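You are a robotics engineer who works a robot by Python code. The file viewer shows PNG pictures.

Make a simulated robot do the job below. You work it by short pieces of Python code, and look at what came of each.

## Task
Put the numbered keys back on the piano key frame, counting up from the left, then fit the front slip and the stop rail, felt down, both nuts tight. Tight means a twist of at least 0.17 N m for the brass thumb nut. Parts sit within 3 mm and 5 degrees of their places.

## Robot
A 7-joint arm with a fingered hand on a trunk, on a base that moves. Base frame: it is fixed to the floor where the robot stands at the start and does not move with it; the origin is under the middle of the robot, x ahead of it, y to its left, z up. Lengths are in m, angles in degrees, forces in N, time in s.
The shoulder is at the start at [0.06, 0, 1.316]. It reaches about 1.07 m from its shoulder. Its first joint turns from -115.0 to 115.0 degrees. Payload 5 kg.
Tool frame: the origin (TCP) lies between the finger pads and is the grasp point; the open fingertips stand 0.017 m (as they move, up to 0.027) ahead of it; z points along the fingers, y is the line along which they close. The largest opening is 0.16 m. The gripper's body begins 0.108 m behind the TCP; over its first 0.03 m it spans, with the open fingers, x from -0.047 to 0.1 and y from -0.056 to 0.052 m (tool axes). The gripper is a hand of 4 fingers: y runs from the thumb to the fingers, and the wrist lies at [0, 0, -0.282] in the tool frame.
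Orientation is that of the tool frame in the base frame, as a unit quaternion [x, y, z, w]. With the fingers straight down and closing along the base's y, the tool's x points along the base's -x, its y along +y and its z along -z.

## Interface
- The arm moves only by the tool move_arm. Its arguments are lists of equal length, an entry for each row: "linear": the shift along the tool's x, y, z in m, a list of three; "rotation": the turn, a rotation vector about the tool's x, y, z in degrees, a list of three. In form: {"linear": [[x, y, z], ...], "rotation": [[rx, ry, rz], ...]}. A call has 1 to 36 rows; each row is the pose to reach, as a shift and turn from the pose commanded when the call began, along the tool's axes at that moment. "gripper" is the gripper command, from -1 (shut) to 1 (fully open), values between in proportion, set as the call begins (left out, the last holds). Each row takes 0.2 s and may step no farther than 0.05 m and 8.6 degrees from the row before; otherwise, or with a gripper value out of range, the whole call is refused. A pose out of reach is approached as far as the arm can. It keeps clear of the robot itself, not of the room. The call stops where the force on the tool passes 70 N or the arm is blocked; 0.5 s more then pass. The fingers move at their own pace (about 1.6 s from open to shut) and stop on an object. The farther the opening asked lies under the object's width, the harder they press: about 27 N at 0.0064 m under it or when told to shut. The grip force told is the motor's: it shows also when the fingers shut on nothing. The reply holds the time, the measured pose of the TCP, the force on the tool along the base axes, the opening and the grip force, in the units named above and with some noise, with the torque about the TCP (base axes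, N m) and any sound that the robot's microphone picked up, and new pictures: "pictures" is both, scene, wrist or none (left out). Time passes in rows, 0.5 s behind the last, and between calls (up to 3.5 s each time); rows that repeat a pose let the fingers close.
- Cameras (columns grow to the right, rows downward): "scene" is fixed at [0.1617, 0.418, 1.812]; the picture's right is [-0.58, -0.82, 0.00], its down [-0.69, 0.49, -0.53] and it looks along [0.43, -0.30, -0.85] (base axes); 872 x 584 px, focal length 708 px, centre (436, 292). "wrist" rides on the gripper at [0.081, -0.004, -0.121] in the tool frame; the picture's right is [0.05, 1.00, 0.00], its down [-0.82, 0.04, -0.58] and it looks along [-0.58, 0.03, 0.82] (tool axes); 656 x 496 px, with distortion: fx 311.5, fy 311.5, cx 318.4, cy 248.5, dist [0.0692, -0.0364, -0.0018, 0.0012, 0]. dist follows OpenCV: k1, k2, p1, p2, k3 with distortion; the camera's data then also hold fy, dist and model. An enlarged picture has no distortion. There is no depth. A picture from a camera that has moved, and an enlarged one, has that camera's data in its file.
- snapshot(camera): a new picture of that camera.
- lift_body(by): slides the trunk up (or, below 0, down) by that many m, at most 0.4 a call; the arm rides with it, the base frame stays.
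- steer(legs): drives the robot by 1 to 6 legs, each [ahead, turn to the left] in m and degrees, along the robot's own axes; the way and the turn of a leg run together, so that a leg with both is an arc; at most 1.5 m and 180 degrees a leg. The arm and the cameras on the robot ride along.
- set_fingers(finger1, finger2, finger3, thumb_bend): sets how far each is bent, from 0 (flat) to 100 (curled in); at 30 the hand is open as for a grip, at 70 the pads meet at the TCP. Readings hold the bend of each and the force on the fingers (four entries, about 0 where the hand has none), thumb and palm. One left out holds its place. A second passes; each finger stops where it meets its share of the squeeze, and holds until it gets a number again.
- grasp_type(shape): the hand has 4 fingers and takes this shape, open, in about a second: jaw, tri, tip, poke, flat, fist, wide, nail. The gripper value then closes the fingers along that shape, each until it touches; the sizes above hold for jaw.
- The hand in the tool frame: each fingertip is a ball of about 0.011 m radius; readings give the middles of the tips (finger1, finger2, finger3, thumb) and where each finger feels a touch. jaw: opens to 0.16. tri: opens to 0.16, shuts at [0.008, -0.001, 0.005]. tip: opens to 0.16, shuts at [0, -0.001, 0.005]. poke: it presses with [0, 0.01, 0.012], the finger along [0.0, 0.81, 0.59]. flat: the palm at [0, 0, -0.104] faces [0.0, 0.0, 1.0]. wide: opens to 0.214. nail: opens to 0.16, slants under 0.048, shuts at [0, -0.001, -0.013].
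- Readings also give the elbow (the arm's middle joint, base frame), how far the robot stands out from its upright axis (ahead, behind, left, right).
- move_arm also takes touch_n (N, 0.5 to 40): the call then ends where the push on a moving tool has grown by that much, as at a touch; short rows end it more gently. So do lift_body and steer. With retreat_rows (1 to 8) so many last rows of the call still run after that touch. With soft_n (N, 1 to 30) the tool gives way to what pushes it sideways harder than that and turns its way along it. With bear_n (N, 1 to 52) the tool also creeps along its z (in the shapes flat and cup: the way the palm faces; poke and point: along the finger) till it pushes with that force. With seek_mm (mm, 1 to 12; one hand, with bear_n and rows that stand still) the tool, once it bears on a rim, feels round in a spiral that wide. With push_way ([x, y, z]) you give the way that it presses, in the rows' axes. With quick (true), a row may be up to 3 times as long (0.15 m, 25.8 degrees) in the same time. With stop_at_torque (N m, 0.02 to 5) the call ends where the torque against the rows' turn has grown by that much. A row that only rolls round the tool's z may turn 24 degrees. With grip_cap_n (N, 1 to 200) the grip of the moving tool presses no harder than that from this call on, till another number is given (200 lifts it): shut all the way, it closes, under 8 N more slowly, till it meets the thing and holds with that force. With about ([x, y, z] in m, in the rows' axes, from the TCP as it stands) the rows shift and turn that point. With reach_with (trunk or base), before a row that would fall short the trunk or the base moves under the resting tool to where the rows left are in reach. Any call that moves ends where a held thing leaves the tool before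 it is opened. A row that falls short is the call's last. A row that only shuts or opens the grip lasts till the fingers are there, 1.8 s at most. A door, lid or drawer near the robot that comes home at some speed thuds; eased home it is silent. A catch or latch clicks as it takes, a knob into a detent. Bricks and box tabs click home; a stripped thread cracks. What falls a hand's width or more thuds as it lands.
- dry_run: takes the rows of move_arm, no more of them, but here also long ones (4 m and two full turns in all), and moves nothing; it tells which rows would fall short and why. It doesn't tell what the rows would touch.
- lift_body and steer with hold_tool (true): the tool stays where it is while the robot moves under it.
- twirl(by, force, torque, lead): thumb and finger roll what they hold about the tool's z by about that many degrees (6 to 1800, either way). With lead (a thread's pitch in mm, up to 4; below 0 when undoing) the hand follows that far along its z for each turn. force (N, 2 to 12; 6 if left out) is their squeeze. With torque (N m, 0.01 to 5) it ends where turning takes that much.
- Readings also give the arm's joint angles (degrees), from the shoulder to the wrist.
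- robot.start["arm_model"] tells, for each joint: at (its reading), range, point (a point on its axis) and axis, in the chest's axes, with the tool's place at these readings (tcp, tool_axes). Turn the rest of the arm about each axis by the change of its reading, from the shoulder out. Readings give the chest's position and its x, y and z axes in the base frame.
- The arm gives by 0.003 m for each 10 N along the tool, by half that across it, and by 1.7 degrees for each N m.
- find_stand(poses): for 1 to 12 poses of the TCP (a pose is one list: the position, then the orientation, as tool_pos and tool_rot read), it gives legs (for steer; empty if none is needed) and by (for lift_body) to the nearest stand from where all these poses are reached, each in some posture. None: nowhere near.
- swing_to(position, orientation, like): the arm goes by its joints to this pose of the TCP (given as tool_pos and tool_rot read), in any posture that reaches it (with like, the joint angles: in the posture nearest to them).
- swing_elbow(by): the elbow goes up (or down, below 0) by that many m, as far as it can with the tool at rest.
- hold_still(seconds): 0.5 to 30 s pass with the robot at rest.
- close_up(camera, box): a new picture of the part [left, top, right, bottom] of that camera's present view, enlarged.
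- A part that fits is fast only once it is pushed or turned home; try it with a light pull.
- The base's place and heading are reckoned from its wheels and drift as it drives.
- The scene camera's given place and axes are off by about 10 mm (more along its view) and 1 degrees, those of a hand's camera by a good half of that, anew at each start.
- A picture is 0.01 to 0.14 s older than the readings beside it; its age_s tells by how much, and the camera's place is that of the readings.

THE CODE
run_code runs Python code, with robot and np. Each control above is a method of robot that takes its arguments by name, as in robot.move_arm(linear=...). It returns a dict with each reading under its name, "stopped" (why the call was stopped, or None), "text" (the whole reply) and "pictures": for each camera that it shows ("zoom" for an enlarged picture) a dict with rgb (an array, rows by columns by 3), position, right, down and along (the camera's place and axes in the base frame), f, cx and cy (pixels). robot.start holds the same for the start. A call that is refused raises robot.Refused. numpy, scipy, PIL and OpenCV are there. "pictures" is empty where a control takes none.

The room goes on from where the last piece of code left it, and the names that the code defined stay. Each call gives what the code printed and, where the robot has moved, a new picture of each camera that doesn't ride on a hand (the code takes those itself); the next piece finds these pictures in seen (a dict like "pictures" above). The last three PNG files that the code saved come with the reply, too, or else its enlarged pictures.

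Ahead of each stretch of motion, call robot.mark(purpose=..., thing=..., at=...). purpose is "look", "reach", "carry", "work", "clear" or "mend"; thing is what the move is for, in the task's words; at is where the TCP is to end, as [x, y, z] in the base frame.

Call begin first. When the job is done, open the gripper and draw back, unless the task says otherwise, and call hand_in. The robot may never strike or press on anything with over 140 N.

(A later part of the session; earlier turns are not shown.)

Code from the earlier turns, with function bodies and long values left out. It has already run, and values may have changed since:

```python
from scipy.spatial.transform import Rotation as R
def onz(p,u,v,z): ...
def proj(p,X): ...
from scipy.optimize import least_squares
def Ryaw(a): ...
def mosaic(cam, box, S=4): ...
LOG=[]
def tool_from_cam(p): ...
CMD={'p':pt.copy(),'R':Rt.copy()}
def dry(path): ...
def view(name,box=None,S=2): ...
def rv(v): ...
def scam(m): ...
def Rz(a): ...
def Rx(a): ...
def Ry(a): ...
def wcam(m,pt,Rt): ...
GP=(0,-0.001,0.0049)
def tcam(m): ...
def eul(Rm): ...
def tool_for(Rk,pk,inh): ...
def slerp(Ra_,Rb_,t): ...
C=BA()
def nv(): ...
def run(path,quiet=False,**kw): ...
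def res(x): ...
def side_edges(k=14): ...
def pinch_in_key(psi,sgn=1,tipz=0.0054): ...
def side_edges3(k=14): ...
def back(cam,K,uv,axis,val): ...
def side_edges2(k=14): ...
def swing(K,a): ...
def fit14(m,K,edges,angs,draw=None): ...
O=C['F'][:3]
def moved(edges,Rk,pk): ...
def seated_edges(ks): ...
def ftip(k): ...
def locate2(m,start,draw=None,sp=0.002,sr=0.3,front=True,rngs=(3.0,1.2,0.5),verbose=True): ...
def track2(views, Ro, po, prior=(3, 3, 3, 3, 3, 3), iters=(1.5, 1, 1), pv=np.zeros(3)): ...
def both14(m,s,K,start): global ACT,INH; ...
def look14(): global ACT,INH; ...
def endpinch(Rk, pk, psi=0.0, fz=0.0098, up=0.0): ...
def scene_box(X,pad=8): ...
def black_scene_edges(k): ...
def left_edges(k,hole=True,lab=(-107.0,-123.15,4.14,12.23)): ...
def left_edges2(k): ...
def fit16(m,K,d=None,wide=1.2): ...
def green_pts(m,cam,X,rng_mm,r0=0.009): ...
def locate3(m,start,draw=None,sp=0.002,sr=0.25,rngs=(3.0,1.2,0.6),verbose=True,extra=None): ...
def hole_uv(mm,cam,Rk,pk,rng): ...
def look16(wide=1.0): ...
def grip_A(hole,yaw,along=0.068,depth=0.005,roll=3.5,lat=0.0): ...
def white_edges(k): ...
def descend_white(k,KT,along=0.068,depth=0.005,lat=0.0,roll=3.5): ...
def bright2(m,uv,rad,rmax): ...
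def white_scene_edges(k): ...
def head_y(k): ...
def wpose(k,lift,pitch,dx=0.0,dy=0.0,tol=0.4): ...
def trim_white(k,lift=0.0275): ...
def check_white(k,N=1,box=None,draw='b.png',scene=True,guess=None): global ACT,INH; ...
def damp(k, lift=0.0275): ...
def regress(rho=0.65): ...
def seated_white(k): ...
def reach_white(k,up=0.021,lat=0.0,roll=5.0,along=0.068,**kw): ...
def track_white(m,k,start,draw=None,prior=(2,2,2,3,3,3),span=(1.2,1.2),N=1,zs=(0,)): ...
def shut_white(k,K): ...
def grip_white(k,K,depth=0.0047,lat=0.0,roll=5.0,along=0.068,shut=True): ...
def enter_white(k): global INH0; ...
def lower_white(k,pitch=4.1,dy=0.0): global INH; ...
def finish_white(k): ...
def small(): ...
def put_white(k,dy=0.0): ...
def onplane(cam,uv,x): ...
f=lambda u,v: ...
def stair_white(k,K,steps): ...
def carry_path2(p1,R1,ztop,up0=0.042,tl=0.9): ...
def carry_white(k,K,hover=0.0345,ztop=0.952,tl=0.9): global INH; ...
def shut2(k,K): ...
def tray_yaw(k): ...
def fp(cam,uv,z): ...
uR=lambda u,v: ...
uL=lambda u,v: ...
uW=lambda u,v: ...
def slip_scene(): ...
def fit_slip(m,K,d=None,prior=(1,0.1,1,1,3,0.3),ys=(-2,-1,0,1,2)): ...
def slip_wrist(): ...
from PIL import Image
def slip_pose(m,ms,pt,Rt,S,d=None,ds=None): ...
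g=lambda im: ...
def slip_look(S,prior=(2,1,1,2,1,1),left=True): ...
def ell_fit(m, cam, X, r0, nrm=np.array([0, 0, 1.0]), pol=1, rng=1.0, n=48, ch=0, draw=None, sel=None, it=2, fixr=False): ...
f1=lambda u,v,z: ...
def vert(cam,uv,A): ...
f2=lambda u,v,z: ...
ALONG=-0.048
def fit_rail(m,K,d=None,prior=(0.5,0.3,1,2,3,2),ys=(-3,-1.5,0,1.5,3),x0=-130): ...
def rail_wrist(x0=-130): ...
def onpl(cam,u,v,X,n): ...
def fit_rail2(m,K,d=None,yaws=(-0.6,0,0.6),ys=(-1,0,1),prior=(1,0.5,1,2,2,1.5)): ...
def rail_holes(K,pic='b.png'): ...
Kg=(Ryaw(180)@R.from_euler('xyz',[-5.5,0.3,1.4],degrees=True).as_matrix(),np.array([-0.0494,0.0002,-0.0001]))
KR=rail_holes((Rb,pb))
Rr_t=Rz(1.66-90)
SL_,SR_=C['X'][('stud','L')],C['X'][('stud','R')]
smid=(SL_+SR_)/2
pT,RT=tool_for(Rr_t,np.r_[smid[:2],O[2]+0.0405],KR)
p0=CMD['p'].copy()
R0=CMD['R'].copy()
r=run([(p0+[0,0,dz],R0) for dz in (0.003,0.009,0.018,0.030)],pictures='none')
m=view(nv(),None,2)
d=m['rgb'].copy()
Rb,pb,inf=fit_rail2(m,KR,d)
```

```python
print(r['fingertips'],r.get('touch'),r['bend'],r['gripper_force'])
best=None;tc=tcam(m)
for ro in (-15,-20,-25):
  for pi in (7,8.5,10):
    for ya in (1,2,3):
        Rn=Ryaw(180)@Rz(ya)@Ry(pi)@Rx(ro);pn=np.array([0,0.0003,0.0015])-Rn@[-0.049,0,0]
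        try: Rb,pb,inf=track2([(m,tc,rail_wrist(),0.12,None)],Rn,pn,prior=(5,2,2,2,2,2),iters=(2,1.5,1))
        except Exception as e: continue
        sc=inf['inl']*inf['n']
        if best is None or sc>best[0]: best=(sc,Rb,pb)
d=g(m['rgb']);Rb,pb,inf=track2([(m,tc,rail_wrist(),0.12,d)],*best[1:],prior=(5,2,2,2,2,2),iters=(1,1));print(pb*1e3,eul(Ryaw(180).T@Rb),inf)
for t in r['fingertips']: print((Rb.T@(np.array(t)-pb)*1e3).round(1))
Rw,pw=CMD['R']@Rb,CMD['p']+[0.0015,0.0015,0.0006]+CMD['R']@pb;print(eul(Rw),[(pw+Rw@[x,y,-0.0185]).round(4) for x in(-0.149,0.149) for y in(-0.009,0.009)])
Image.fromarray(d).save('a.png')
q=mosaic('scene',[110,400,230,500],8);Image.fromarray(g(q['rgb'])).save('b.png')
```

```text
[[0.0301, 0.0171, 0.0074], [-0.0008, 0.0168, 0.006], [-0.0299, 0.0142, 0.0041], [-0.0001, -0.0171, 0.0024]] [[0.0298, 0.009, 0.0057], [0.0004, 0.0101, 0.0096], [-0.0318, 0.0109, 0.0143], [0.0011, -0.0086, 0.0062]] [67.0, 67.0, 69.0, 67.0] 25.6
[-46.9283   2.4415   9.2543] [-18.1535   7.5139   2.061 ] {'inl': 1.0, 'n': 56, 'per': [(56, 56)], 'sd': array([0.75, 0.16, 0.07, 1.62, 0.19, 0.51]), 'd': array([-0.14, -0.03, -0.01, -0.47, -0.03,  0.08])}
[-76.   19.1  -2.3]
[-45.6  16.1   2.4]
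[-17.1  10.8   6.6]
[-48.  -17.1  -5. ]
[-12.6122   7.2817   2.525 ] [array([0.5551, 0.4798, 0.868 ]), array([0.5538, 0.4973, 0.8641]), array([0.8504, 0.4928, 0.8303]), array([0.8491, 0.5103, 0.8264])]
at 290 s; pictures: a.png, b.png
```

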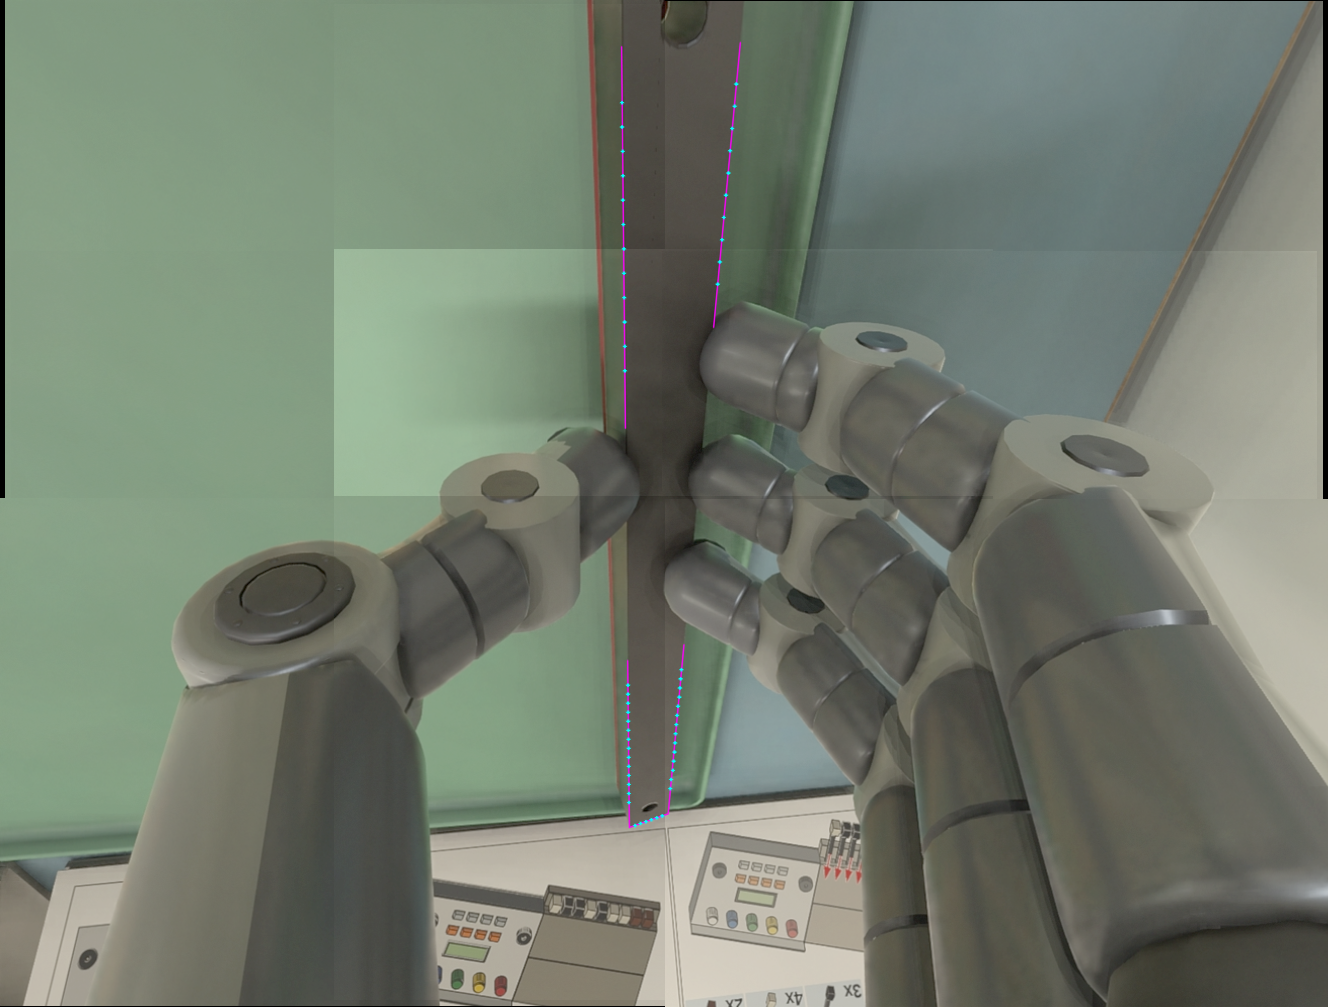

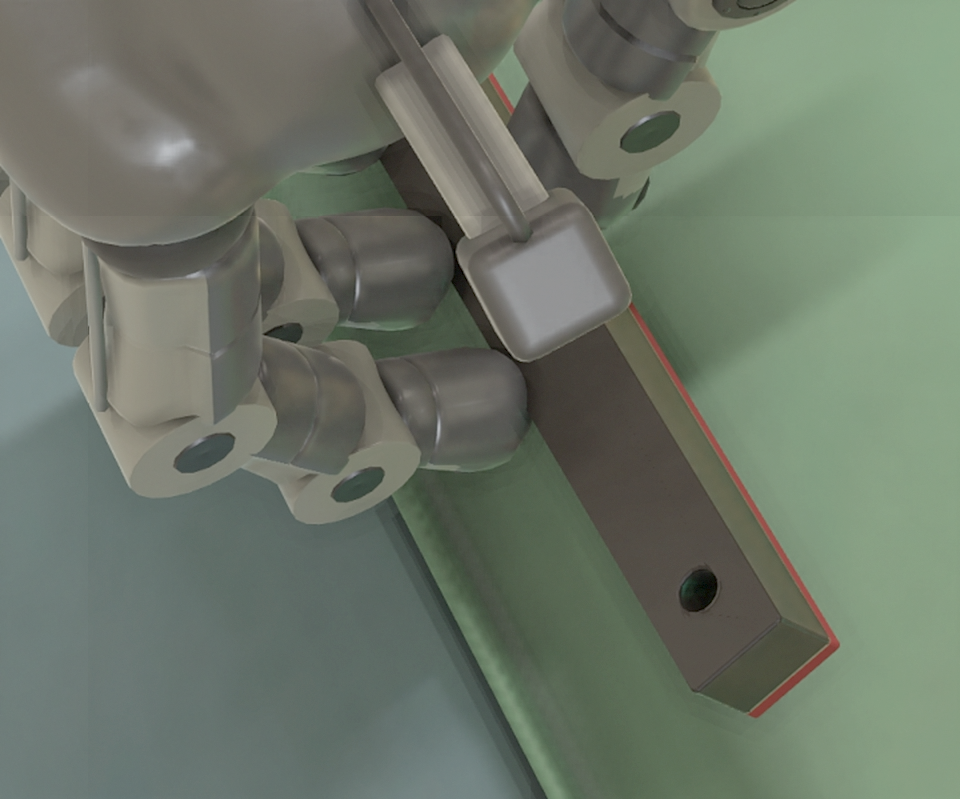

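```python
piv=pw+Rw@[0.149,0.009,-0.0185]-np.array([0.0015,0.0015,0.0006]);ax=Rz(2.5)@[0,1,0]
p0=CMD['p'].copy();R0=CMD['R'].copy();path=[]
for t in (0.15,0.4,0.68,0.88,1.0):
    dR=rv(ax*np.radians(-7.3*t));path.append((piv+dR@(p0-piv),dR@R0))
print(path[-1][0],[(dR@(pw+Rw@[x,0.009,-0.0185]-piv)+piv).round(4) for x in (-0.149,0.149)]);dry(path)
robot.mark(purpose='mend',thing='stop rail',at=[float(v) for v in path[-1][0]])
r=run(path,touch_n=4,pictures='none');print(r['fingertips'],r.get('touch'))
m=view(nv(),None,2);Image.fromarray(g(m['rgb'])).save('a.png')
q=mosaic('scene',[110,400,230,510],8);Image.fromarray(g(q['rgb'])).save('b.png')
```

```text
[0.6513 0.4944 0.8487] [array([0.5513, 0.4972, 0.8265]), array([0.849 , 0.5103, 0.8265])]
5 every row is in reach
fingertips at the last pose, as now bent (base frame): [[0.623, 0.513, 0.841], [0.652, 0.513, 0.846], [0.682, 0.509, 0.851], [0.652, 0.479, 0.845]]
STOPPED stopped in row 5: the force on the tool changed by as much as was asked; the commanded pose now lies on the row's line, as far along as the tool got
t 291.9 cmd [0.6533 0.4945 0.862 ] 179.75 rows 5 pos [0.6545, 0.4953, 0.8615] F [0.1, 0.9, 1.7] T [0.03, 0.05, 0.01] w 0.0058 ff [1.4, 0.1, 0.0, 0.1, 0.0, 0.0] J7 -32.2 {'stopped in row 5': "the force on the tool changed by as much as was asked; the commanded pose now lies on the row's line, as far along as the tool got"}
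[[0.03, 0.0061, 0.0029], [0.001, 0.0111, 0.0051], [-0.03, 0.0095, 0.0037], [0.0005, -0.0058, -0.0011]] [[0.0332, 0.0027, 0.015], None, None, None]
v160 cam-derived tool [0.6543 0.4964 0.8615] diff mm [ 0.9454  1.8857 -0.598 ] rot diff [-0.0131 -2.1794 -0.1665] (1007, 1328, 3) 636.4
at 292 s; pictures: scene, a.png, b.png
```

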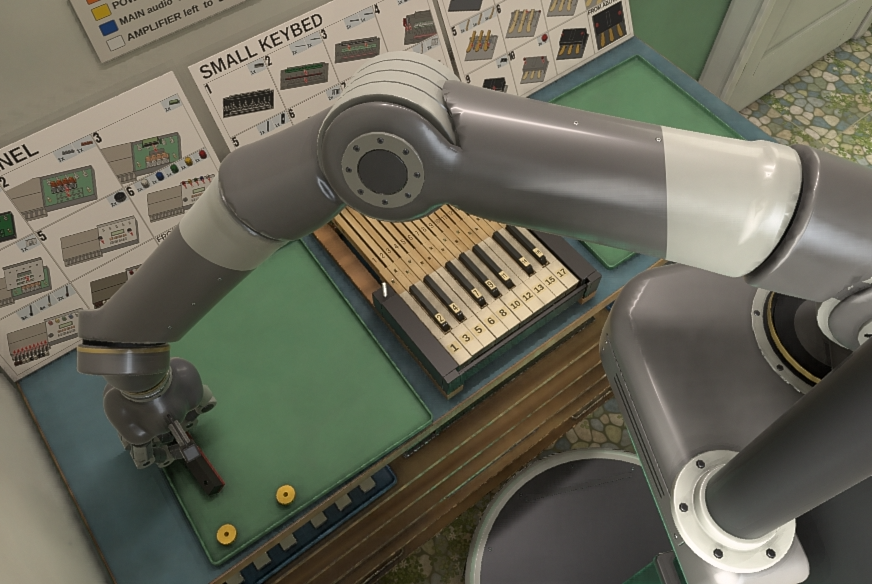

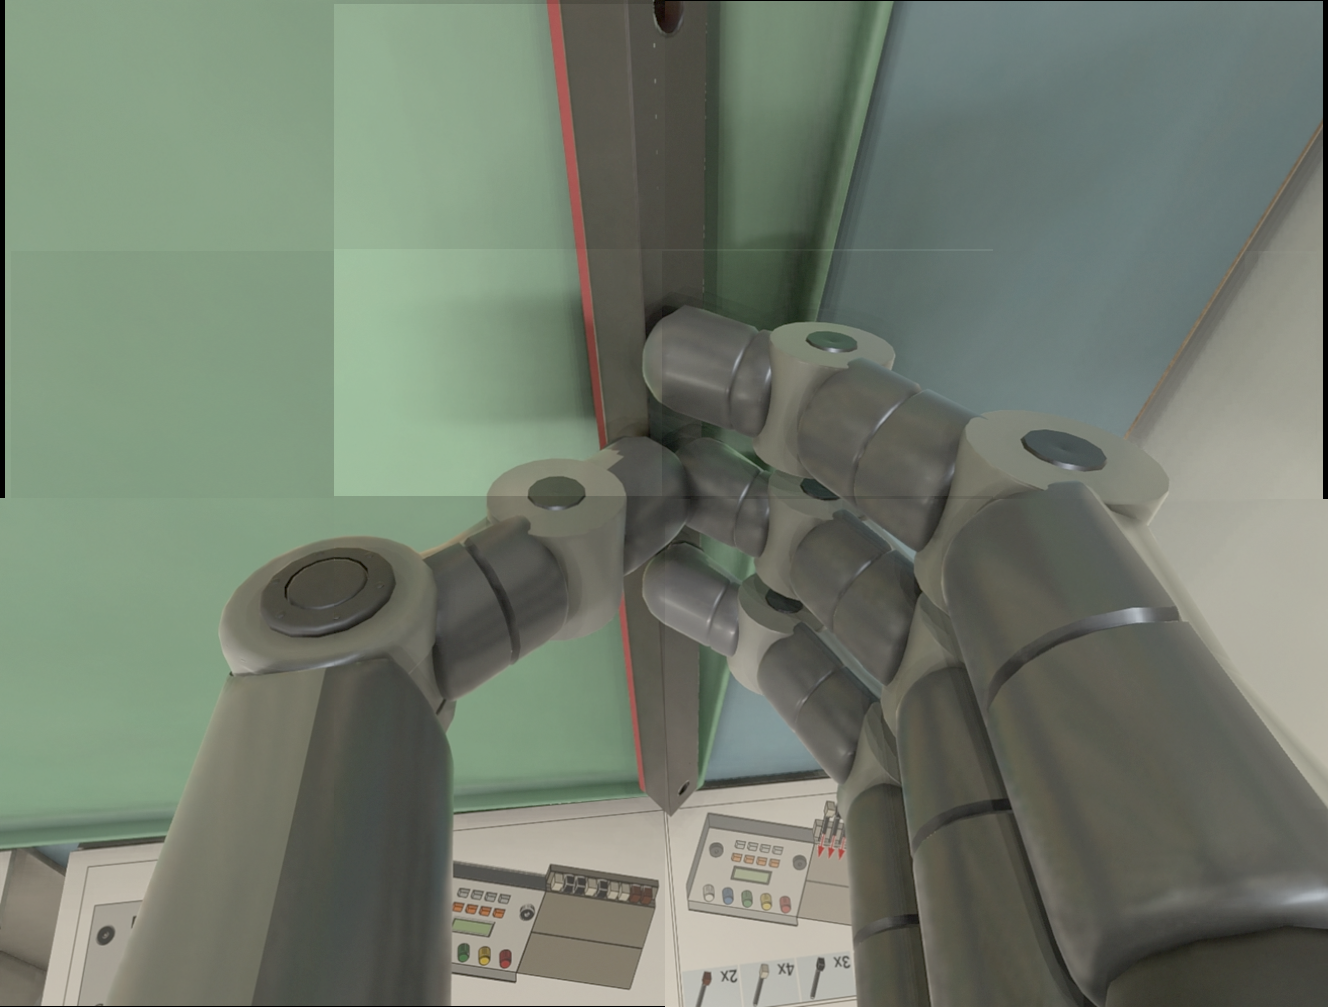

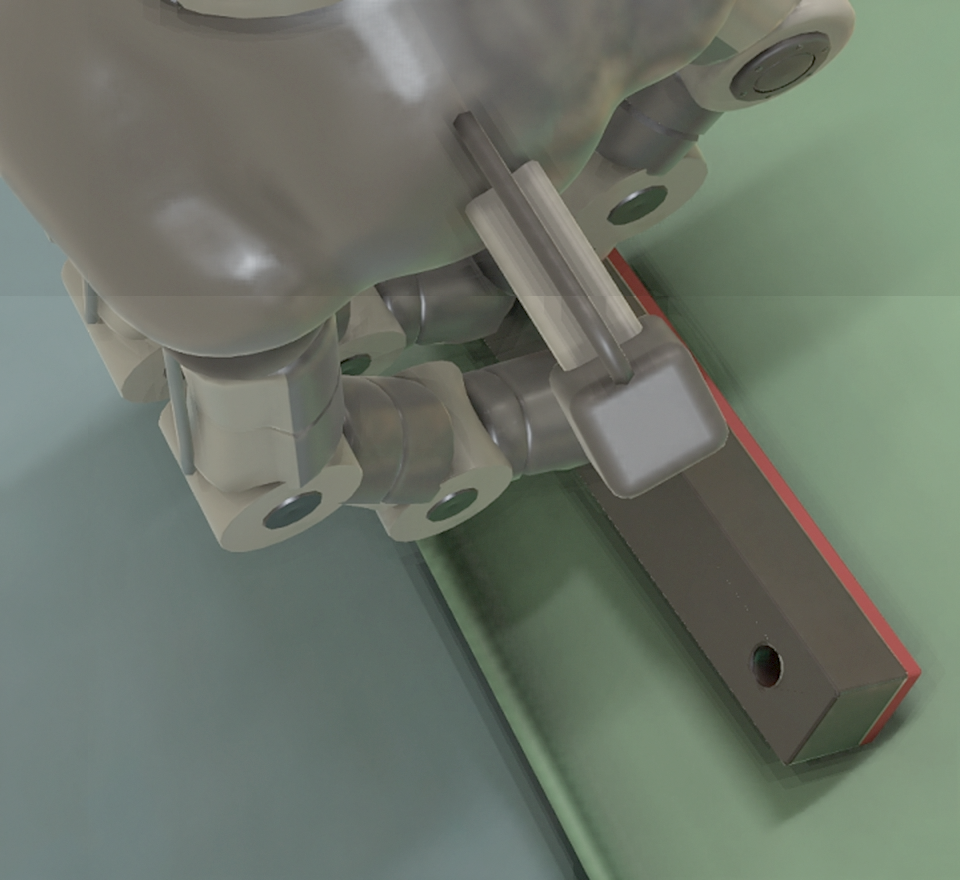

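```python
ptc,Rtc_=tool_from_cam(m['raw']);Rm_=R.from_quat(r['tool_rot']).as_matrix()
Ract=slerp(Rtc_,Rm_,0.5);pact=(ptc+np.array(r['tool_pos']))/2
CMD['R']=rv(np.radians([0.2,0.1,0.1]))@Ract;CMD['p']=pact-np.array([0.001,0.0015,0.0003]);print(CMD,eul(CMD['R']@Ryaw(180).T))
cq=scam(q);z0=0.8253
# picked corners of the near end face in the scene picture
uvs={'fs_top':(786,764),'th_top':(838,695),'th_bot':(921,673),'fs_bot':(866,746)}
loc_={'fs_top':(-149.2,9,0),'th_top':(-149.2,-9,0),'th_bot':(-149.2,-9,-18.5),'fs_bot':(-149.2,9,-18.5)}
cw=wcam(m,pact,Ract);wuv={(149.2,-9,0):(671,816),(149.2,9,0):(699,787),(149.2,-9,-18.5):(640,787),(135,0,0):(684,789)}
def res(x):
    Rn=Rz(x[0])@Rx(x[1]);pn=np.array([x[2],x[3],x[4]])-Rn@[0,0.009,-0.0185]
    e=[(proj(cq,pn+Rn@np.array(loc_[k])*1e-3)-uvs[k])/2 for k in uvs]+[(proj(cw,pn+Rn@np.array(k)*1e-3)-v)/3 for k,v in wuv.items()]+[[(x[4]-z0)/0.0005]]
    return np.concatenate(e)
s=least_squares(res,[3,-50,0.7,0.5,z0],x_scale=[1,1,1e-3,1e-3,1e-3]);print(s.x,s.fun.round(1))
Rn=Rz(s.x[0])@Rx(s.x[1]);pv=s.x[2:];pn=pv-Rn@[0,0.009,-0.0185]
Ry0=Rz(s.x[0])
for nme,t in zip(('f1','f2','f3','th'),r['fingertips']): print(nme,(Ry0.T@(pact+Ract@t-pv)*1e3).round(1))
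print('contact',(Ry0.T@(pact+Ract@r['touch'][0]-pv)*1e3).round(1),'ridge',(Ry0.T@(pn+Rn@[0,-0.009,0]-pv)*1e3).round(1),'com',(Ry0.T@(pn+Rn@[0,0,-0.0083]-pv)*1e3).round(1))
```

```text
{'p': array([0.6534, 0.4943, 0.8612]), 'R': array([[-0.9956, -0.003 ,  0.0936],
       [ 0.0065,  0.9948,  0.1014],
       [-0.0934,  0.1015, -0.9904]])} [ 5.8537 -5.3604 -0.3768]
[  5.2522 -38.9159   0.7029   0.5035   0.8253] [-0.5  1.3  0.5 -0.8 -0.3  0.   0.3 -0.4 -0.2  0.2 -0.5  0.1  0.4  0.2  0.1 -0.5  0. ]
f1 [-77.9   6.1  31. ]
f2 [-48.5   8.3  32.1]
f3 [-18.    3.6  36.3]
th [-50.1  -9.   36.6]
contact [-80.1   4.1  18.4] ridge [-0.  -2.4 25.7] com [-0.  -0.6 13.6]
at 292 s; pictures: none, as the robot has not moved
```

```python
p0=CMD['p'].copy();R0=CMD['R'].copy();ey=Ry0@[0,1,0]
path=[(p0-ey*a+[0,0,b],R0) for a,b in ((0.002,0),(0.0045,0.0005),(0.007,0.003))]
robot.mark(purpose='mend',thing='stop rail',at=[float(v) for v in path[-1][0]])
r=run(path,pictures='none');print(r['fingertips'],r.get('touch'))
m=view(nv(),None,2);Image.fromarray(g(m['rgb'])).save('a.png')
q=mosaic('scene',[110,400,230,510],8);Image.fromarray(g(q['rgb'])).save('b.png')
```

```text
STOPPED stopped in row 2: the held thing left the tool; the commanded pose is now the measured one
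t 292.7 cmd [0.6534 0.4943 0.8612] 179.62 rows 3 pos [0.6531, 0.4961, 0.8608] F [-0.4, -0.7, 1.5] T [-0.04, -0.01, -0.02] w 0.0 ff [0.1, 0.0, 0.1, 0.0, 1.3, 0.1] J7 -30.9 {'stopped in row 2': 'the held thing left the tool; the commanded pose is now the measured one'}
[[0.0305, 0.0108, 0.0069], [0.0006, 0.0111, 0.0069], [-0.0295, 0.0112, 0.0071], [0.001, -0.012, 0.0035]] [None, None, None, [0.0007, -0.0029, 0.0116]]
v161 cam-derived tool [0.6534 0.4949 0.8595] diff mm [ 0.0651  0.5762 -1.7109] rot diff [-0.1564 -0.7501 -0.0748] (1007, 1328, 3) 636.4
at 293 s; pictures: scene, a.png, b.png
```

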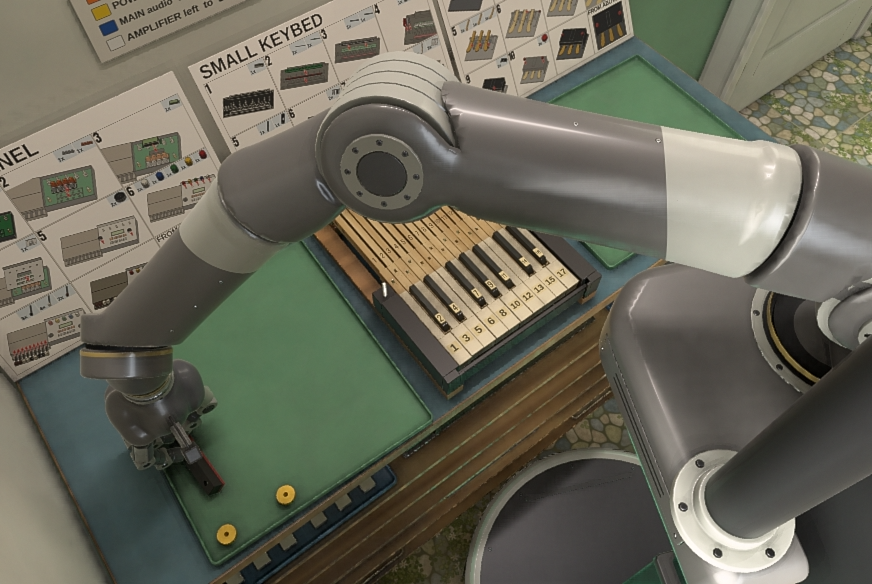

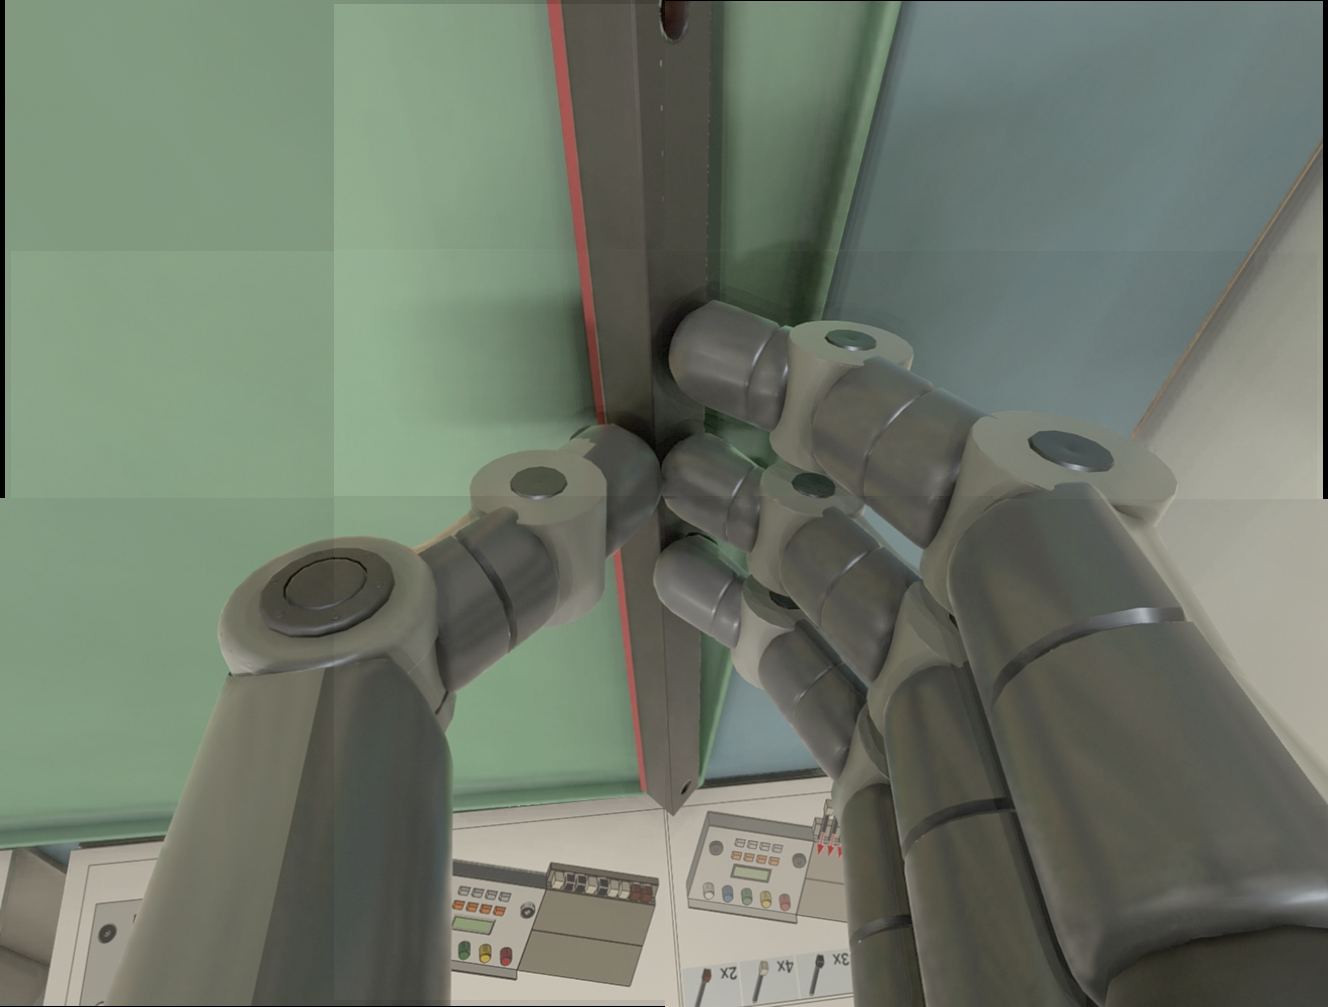

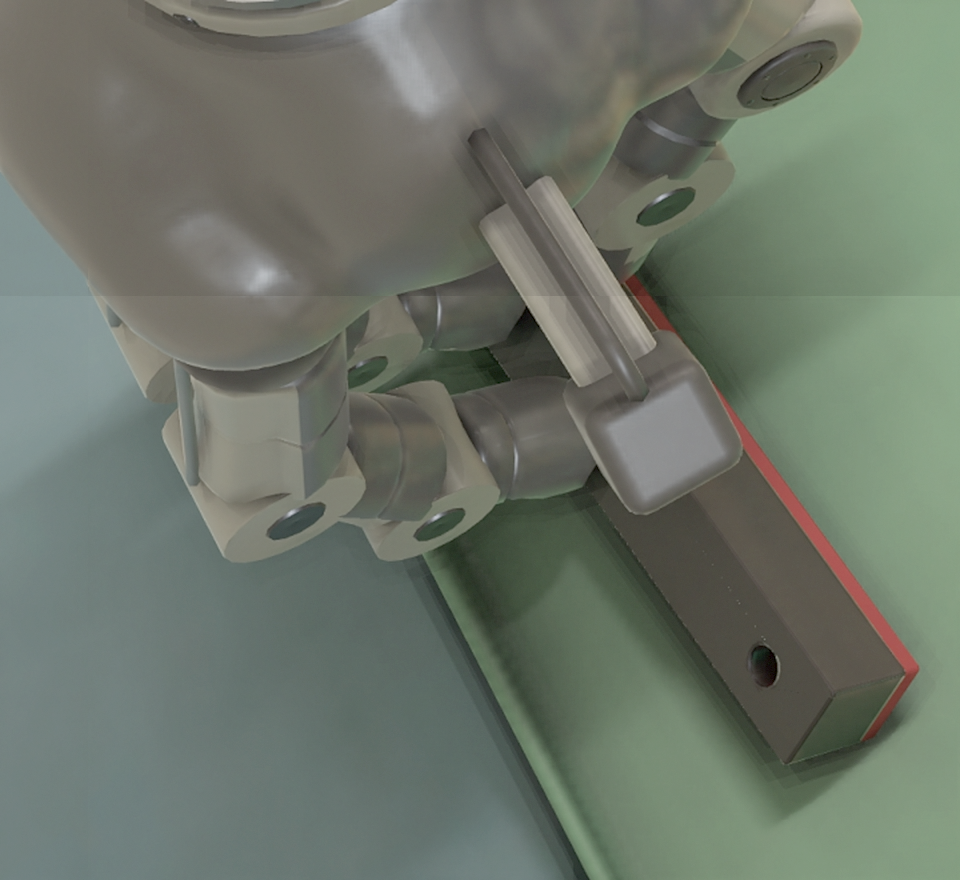

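```python
ptc,Rtc_=tool_from_cam(m['raw']);Rm_=R.from_quat(r['tool_rot']).as_matrix()
CMD['R']=slerp(Rtc_,Rm_,0.5);CMD['p']=(ptc+np.array(r['tool_pos']))/2
p0=CMD['p'].copy();R0=CMD['R'].copy()
path=[(p0-ey*a+[0,0,b],R0) for a,b in ((0.003,0),(0.007,0),(0.011,0.002),(0.014,0.006))]
robot.mark(purpose='mend',thing='stop rail',at=[float(v) for v in path[-1][0]])
r=run(path,pictures='none');print(r['fingertips'],r.get('touch'))
m=view(nv(),None,2);Image.fromarray(g(m['rgb'])).save('a.png')
q=mosaic('scene',[110,400,230,510],8);Image.fromarray(g(q['rgb'])).save('b.png')
```

```text
t 294.0 cmd [0.6546 0.4816 0.8661] 179.57 rows 4 pos [0.6547, 0.4813, 0.8653] F [0.9, 0.0, 0.3] T [0.03, 0.04, 0.02] w 0.0 ff [0.0, 0.0, 0.0, 0.1, 0.0, 0.1] J7 -30.1 {}
[[0.0298, 0.0051, 0.0055], [-0.0006, 0.0087, 0.0055], [-0.0303, 0.0073, 0.0049], [-0.0005, -0.0077, 0.0032]] None
v162 cam-derived tool [0.6551 0.482  0.8651] diff mm [ 0.5302  0.4078 -1.0416] rot diff [ 0.0516 -0.0871 -0.0691] (1007, 1328, 3) 636.4
at 294 s; pictures: scene, a.png, b.png
```

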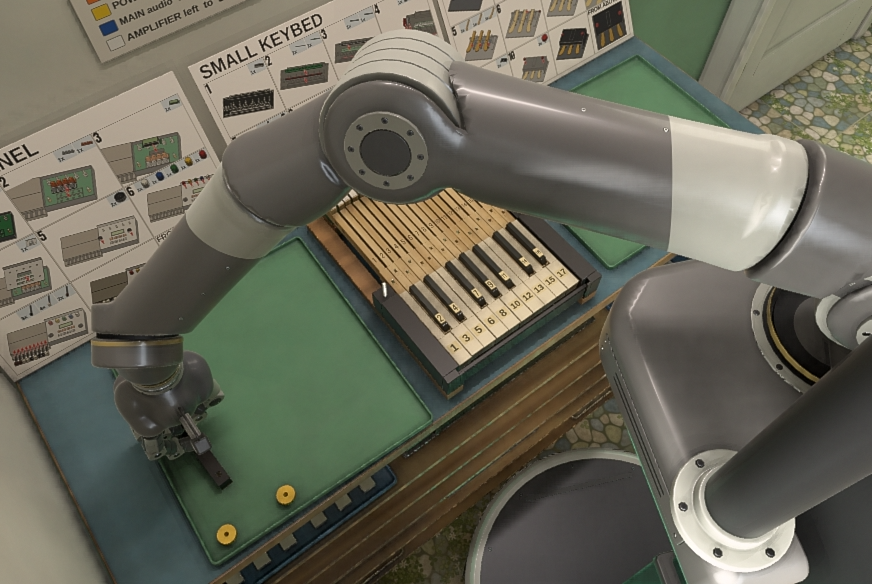

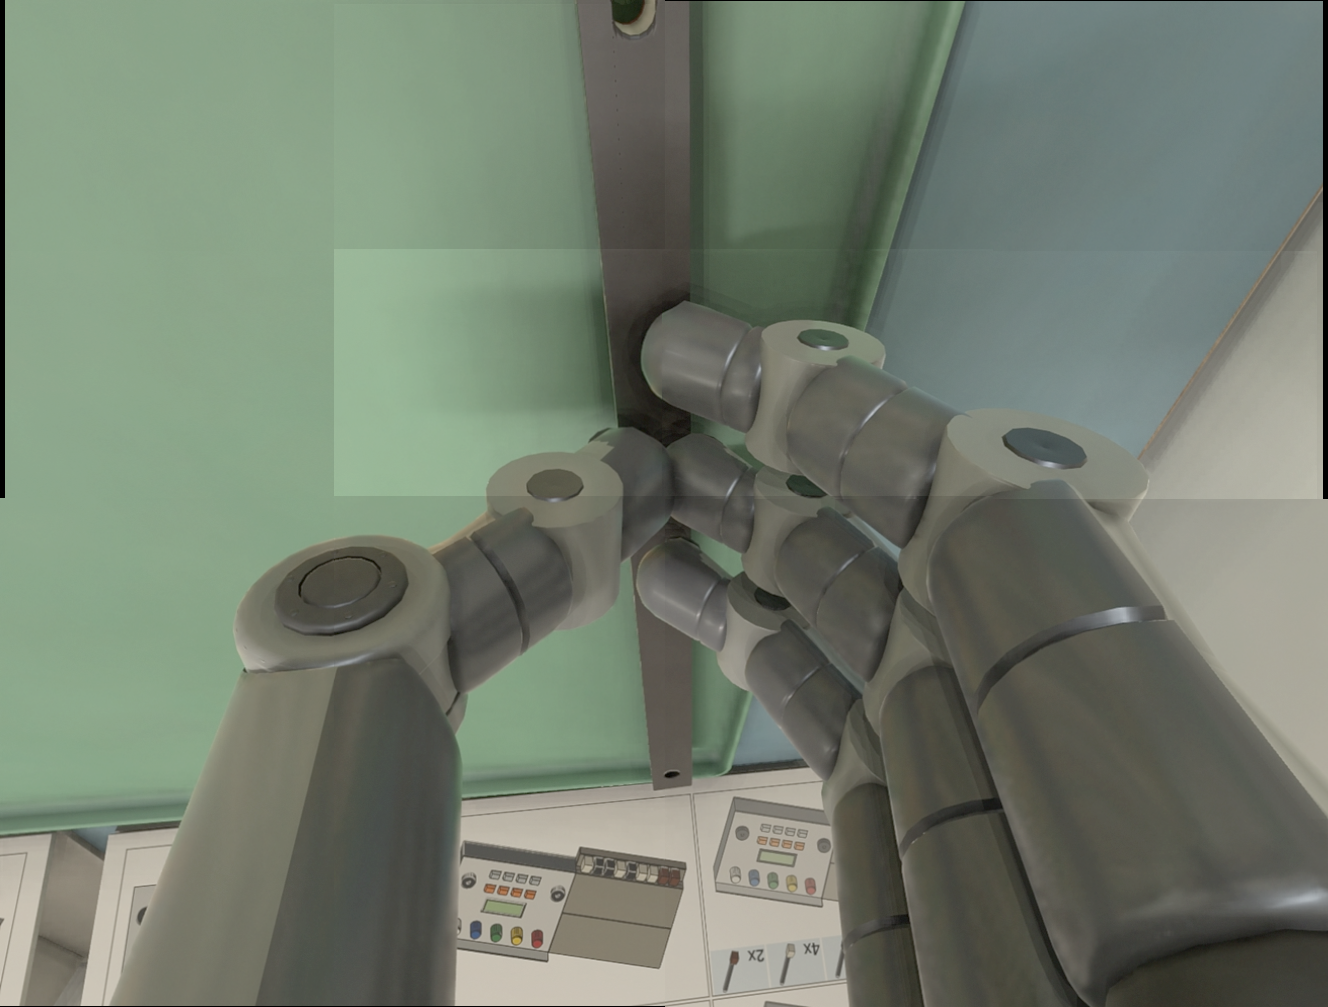

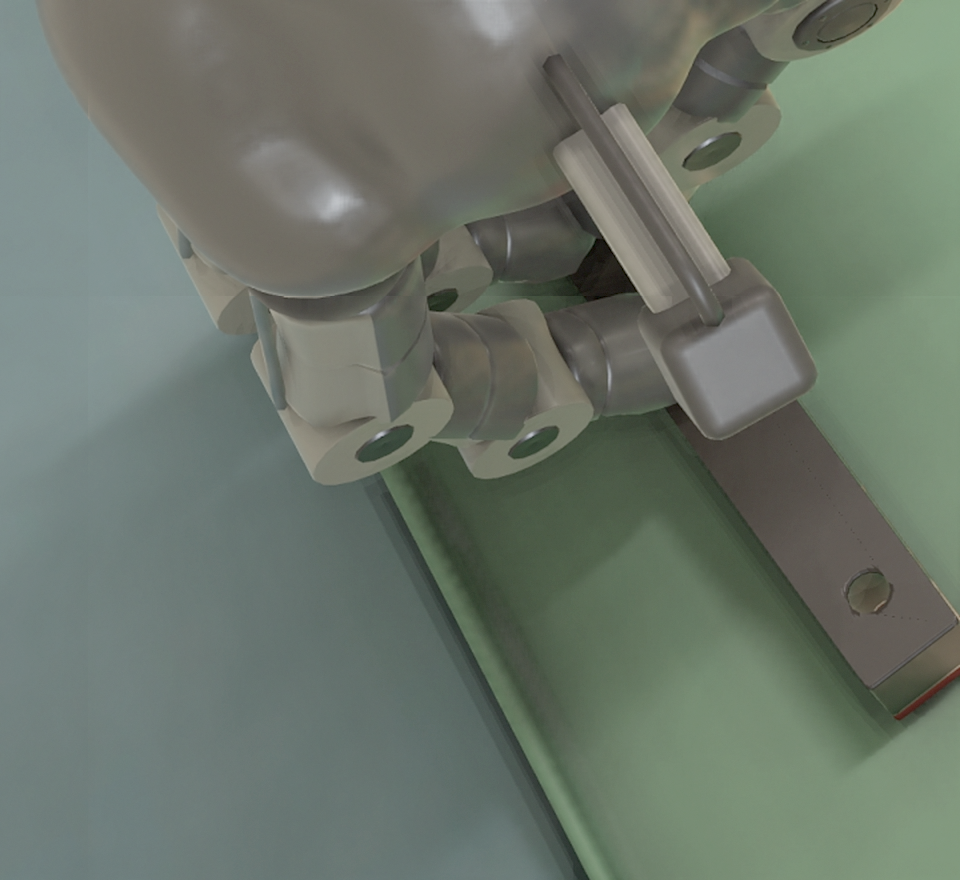

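```python
pact=(tool_from_cam(m['raw'])[0]+np.array(r['tool_pos']))/2;Ract=slerp(tool_from_cam(m['raw'])[1],R.from_quat(r['tool_rot']).as_matrix(),0.5)
q=mosaic('scene',[195,455,245,495],14);cq=scam(q);hn=ell_fit(q,cq,onz(cq,*proj(cq,onz(scam(mosaic('scene',[110,400,230,510],8)),869,592,0.8438)),0.8438),0.0038,pol=0,rng=0.8,it=3);print(hn)
hf=onz(wcam(m,pact,Ract),671,774,0.8438);hn2=onz(wcam(m,pact,Ract),635,14,0.8438);print(hf,hn2,np.linalg.norm(hf-hn2))
RYAW=np.degrees(np.arctan2(*(hf-hn2)[[1,0]]));RC=hn[0]+Rz(RYAW)@[0.135,0,0];print(RYAW,RC)
prev=0
for i,(p,Rm,rr) in enumerate(LOG):
    f=rr['finger forces'][4]
    if f>10 and (prev<10 or LOG[i-1][2]['finger forces'][4]>10 and LOG[i-2][2]['finger forces'][4]<10) and rr['shape']=='jaw':
        T=np.array(rr['fingertips'])*1e3
        print('*' if prev<10 else ' ',rr['time_s'],p.round(3),'w',rr['grip_width'],rr['finger forces'][:3],f,'y',T[:,1].round(1),'z',T[:,2].round(1),'F',rr['contact_force'][2],'T',rr['wrist_torque'])
    prev=f
```

```text
(array([0.5703, 0.4763, 0.8438]), np.float64(0.003601995362174022), 0.11379289257737696, 48)
[0.8398 0.5017 0.8438] [0.571  0.4744 0.8438] 0.27020339951638267
5.793967116362163 [0.7047 0.4899 0.8438]
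* 16.7 [0.579 0.412 0.859] w 0.0072 [8.2, 7.9, 7.3] 23.0 y [ 11.8  12.9  11.4 -15.7] z [5.6 6.5 6.1 3.5] F -0.9 T [0.01, -0.03, -0.02]
  20.0 [0.609 0.073 0.917] w 0.0068 [7.6, 8.0, 7.9] 23.0 y [ 11.8  12.9  11.4 -15.7] z [5.6 6.5 6.1 3.5] F -1.3 T [-0.04, 0.07, 0.01]
* 30.6 [ 0.739 -0.316  0.859] w 0.0066 [5.6, 5.6, 5.0] 16.1 y [ 13.1  13.5  13.3 -15. ] z [5.5 5.6 6.1 4.1] F 0.0 T [0.04, 0.02, 0.01]
  34.8 [0.61  0.103 0.917] w 0.0072 [7.7, 8.6, 7.8] 23.9 y [ 13.1  13.5  12.9 -14. ] z [5.5 5.6 4.7 2.8] F -1.3 T [0.02, 0.06, 0.04]
* 44.7 [ 0.674 -0.317  0.859] w 0.0065 [6.1, 7.6, 5.9] 19.4 y [ 13.6  12.7  11.5 -15.1] z [5.8 5.8 6.2 4.5] F -0.1 T [0.01, 0.01, -0.03]
  48.6 [0.611 0.033 0.917] w 0.0061 [7.7, 9.0, 7.9] 24.0 y [ 13.6  12.7  11.5 -14. ] z [5.8 5.8 6.2 3.2] F -0.6 T [0.03, 0.06, -0.02]
* 58.6 [0.614 0.005 0.92 ] w 0.0039 [8.0, 7.9, 8.8] 24.6 y [ 13.   12.2  11.6 -15.3] z [5.5 7.6 6.5 3.8] F -0.6 T [-0.01, 0.1, 0.0]
  59.2 [0.613 0.005 0.916] w 0.0039 [8.1, 8.0, 8.8] 24.5 y [ 13.   12.2  11.6 -15.3] z [5.5 7.6 6.5 3.8] F -1.2 T [0.02, 0.03, 0.05]
* 68.3 [ 0.607 -0.317  0.86 ] w 0.0054 [8.4, 7.7, 9.2] 24.9 y [ 12.   12.2  12.7 -12.7] z [6.  6.6 5.5 3.4] F -0.3 T [0.03, -0.03, 0.02]
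  72.3 [ 0.612 -0.021  0.919] w 0.0051 [8.0, 8.0, 8.9] 24.9 y [ 12.   12.2  10.9 -14.4] z [6.  6.6 6.  4.2] F 0.2 T [0.01, 0.03, 0.0]
* 82.7 [ 0.805 -0.317  0.86 ] w 0.0068 [7.9, 7.5, 7.8] 22.9 y [ 12.3  12.   11.6 -14.8] z [5.9 6.8 5.6 2.3] F 0.5 T [0.03, 0.04, -0.02]
  86.6 [ 0.613 -0.063  0.918] w 0.0056 [13.8, 6.4, 5.6] 21.0 y [  9.3  10.1  11.  -14.8] z [5.4 6.  5.7 2.3] F 5.4 T [-0.01, -0.31, -0.17]
* 129.3 [ 0.64  -0.451  0.848] w 0.0055 [6.6, 5.3, 5.9] 17.9 y [ 13.7  12.5  12.9 -14.8] z [7.6 6.3 6.3 3.9] F -0.1 T [0.01, 0.0, -0.02]
  133.6 [0.744 0.065 0.911] w 0.0052 [6.5, 5.8, 6.6] 18.9 y [ 13.7  12.5  12.9 -14.8] z [7.6 6.3 6.3 3.9] F -0.5 T [-0.03, 0.0, 0.03]
* 149.3 [ 0.829 -0.449  0.846] w 0.0068 [6.4, 4.7, 6.6] 17.7 y [ 13.   13.3  12.9 -15.4] z [5.2 5.6 5.9 4.2] F 0.2 T [-0.01, 0.04, 0.0]
  153.6 [0.743 0.05  0.91 ] w 0.0067 [6.3, 5.9, 6.6] 18.6 y [ 13.   13.3  11.9 -15.4] z [5.2 5.6 6.5 4.2] F -0.8 T [-0.01, -0.07, 0.0]
* 161.9 [0.721 0.314 0.845] w 0.0047 [7.1, 6.2, 6.7] 19.9 y [ 12.5  13.3  14.  -15.3] z [6.1 6.4 6.1 4. ] F -0.1 T [-0.02, 0.0, 0.01]
  164.8 [0.744 0.023 0.911] w 0.0047 [7.2, 6.1, 6.8] 20.1 y [ 12.5  13.3  14.  -15.3] z [6.1 6.4 6.1 4. ] F -0.2 T [-0.01, -0.07, -0.04]
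* 174.4 [ 0.773 -0.451  0.848] w 0.0058 [6.4, 6.2, 5.8] 18.5 y [ 12.9  11.   11.8 -15.8] z [5.9 5.6 6.5 3.9] F -0.2 T [0.03, 0.01, -0.01]
  178.7 [ 0.746 -0.003  0.911] w 0.0055 [6.3, 5.9, 6.1] 18.2 y [ 12.3  11.   11.8 -15.8] z [6.4 5.6 6.5 3.9] F -1.2 T [-0.01, -0.03, 0.01]
* 187.7 [0.722 0.45  0.845] w 0.0057 [6.6, 6.4, 6.5] 19.6 y [ 11.9  12.   13.5 -16.1] z [7.1 6.5 6.2 3.4] F -0.2 T [-0.01, 0.02, 0.0]
  191.5 [ 0.747 -0.03   0.911] w 0.0057 [6.5, 6.4, 6.5] 19.6 y [ 11.9  12.   13.5 -16.1] z [7.1 6.5 6.2 3.4] F -0.5 T [0.02, -0.03, 0.01]
* 201.1 [ 0.707 -0.45   0.848] w 0.0059 [5.5, 6.4, 5.7] 17.5 y [ 12.7  12.1  12.3 -15.9] z [5.9 6.3 5.9 4. ] F -0.9 T [0.01, -0.02, 0.0]
  205.4 [ 0.746 -0.044  0.91 ] w 0.0059 [5.8, 6.2, 6.0] 17.9 y [ 12.7  12.1  12.3 -15.9] z [5.9 6.3 5.9 4. ] F -0.7 T [-0.03, -0.02, 0.0]
* 215.9 [ 0.585 -0.45   0.848] w 0.0066 [6.0, 6.0, 6.1] 18.0 y [ 10.5  12.2  13.1 -16.7] z [6.5 6.3 5.5 3.5] F 0.5 T [0.0, -0.01, 0.02]
  219.8 [ 0.746 -0.072  0.91 ] w 0.0065 [6.2, 5.8, 6.1] 18.2 y [ 10.5  12.2  13.1 -16.7] z [6.5 6.3 5.5 3.5] F -0.6 T [0.04, -0.01, -0.02]
* 228.7 [0.72  0.257 0.845] w 0.0046 [5.0, 5.9, 5.1] 16.0 y [ 11.3  12.9  14.5 -15.6] z [7.3 8.  6.3 4.5] F -0.4 T [-0.03, -0.04, -0.02]
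  232.0 [ 0.746 -0.101  0.911] w 0.0045 [6.1, 7.2, 5.9] 19.3 y [ 11.3  12.5  14.5 -15.6] z [7.3 6.9 6.3 4.5] F -0.7 T [-0.04, -0.04, 0.02]
* 240.4 [0.721 0.218 0.845] w 0.0051 [6.5, 5.8, 6.6] 18.7 y [ 11.5  11.1  12.9 -16.5] z [6.  6.7 6.4 4.3] F 0.0 T [0.01, -0.01, 0.03]
  242.7 [0.742 0.093 0.91 ] w 0.0052 [7.0, 5.4, 6.8] 19.6 y [ 11.5  11.1  12.9 -16.5] z [6.  6.7 6.4 4.3] F -1.7 T [0.0, -0.02, 0.01]
* 250.8 [0.722 0.383 0.845] w 0.0058 [6.5, 5.6, 7.0] 19.1 y [ 13.7  13.1  13.1 -15.6] z [5.7 5.3 6.7 3.4] F 0.6 T [0.02, -0.01, -0.03]
* 256.3 [0.731 0.342 0.843] w 0.0066 [7.3, 7.2, 7.0] 21.4 y [ 12.   12.6  13.6 -15.5] z [6.1 6.1 5.7 4.2] F 0.8 T [0.0, 0.0, 0.01]
  257.4 [0.731 0.342 0.868] w 0.0067 [8.0, 7.3, 7.6] 22.7 y [ 12.   12.6  13.6 -15.5] z [6.1 6.1 5.7 4.2] F -0.6 T [0.0, -0.02, 0.02]
* 269.6 [ 0.541 -0.393  0.854] w 0.0036 [7.8, 7.9, 7.9] 23.5 y [ 11.4  10.6  11.2 -13.7] z [6.5 5.8 5.7 4.1] F 1.4 T [-0.01, -0.01, -0.01]
  270.8 [ 0.541 -0.393  0.88 ] w 0.0036 [7.7, 7.9, 7.8] 23.4 y [ 11.4  10.6  11.2 -13.7] z [6.5 5.8 5.7 4.1] F -0.7 T [0.01, 0.0, 0.01]
* 289.1 [0.656 0.495 0.843] w 0.0152 [7.9, 7.6, 7.6] 24.0 y [ 16.3  16.8  17.6 -18.3] z [5.5 6.  5.8 3.6] F 0.5 T [0.0, 0.0, 0.0]
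  290.3 [0.656 0.495 0.873] w 0.0136 [8.8, 8.1, 7.6] 21.4 y [ 17.1  16.8  14.2 -17.1] z [7.4 6.  4.1 2.4] F -0.3 T [0.01, -0.17, -0.03]
at 294 s; pictures: 1861_zoom.png, 1862_zoom.png, 1863_zoom.png
```

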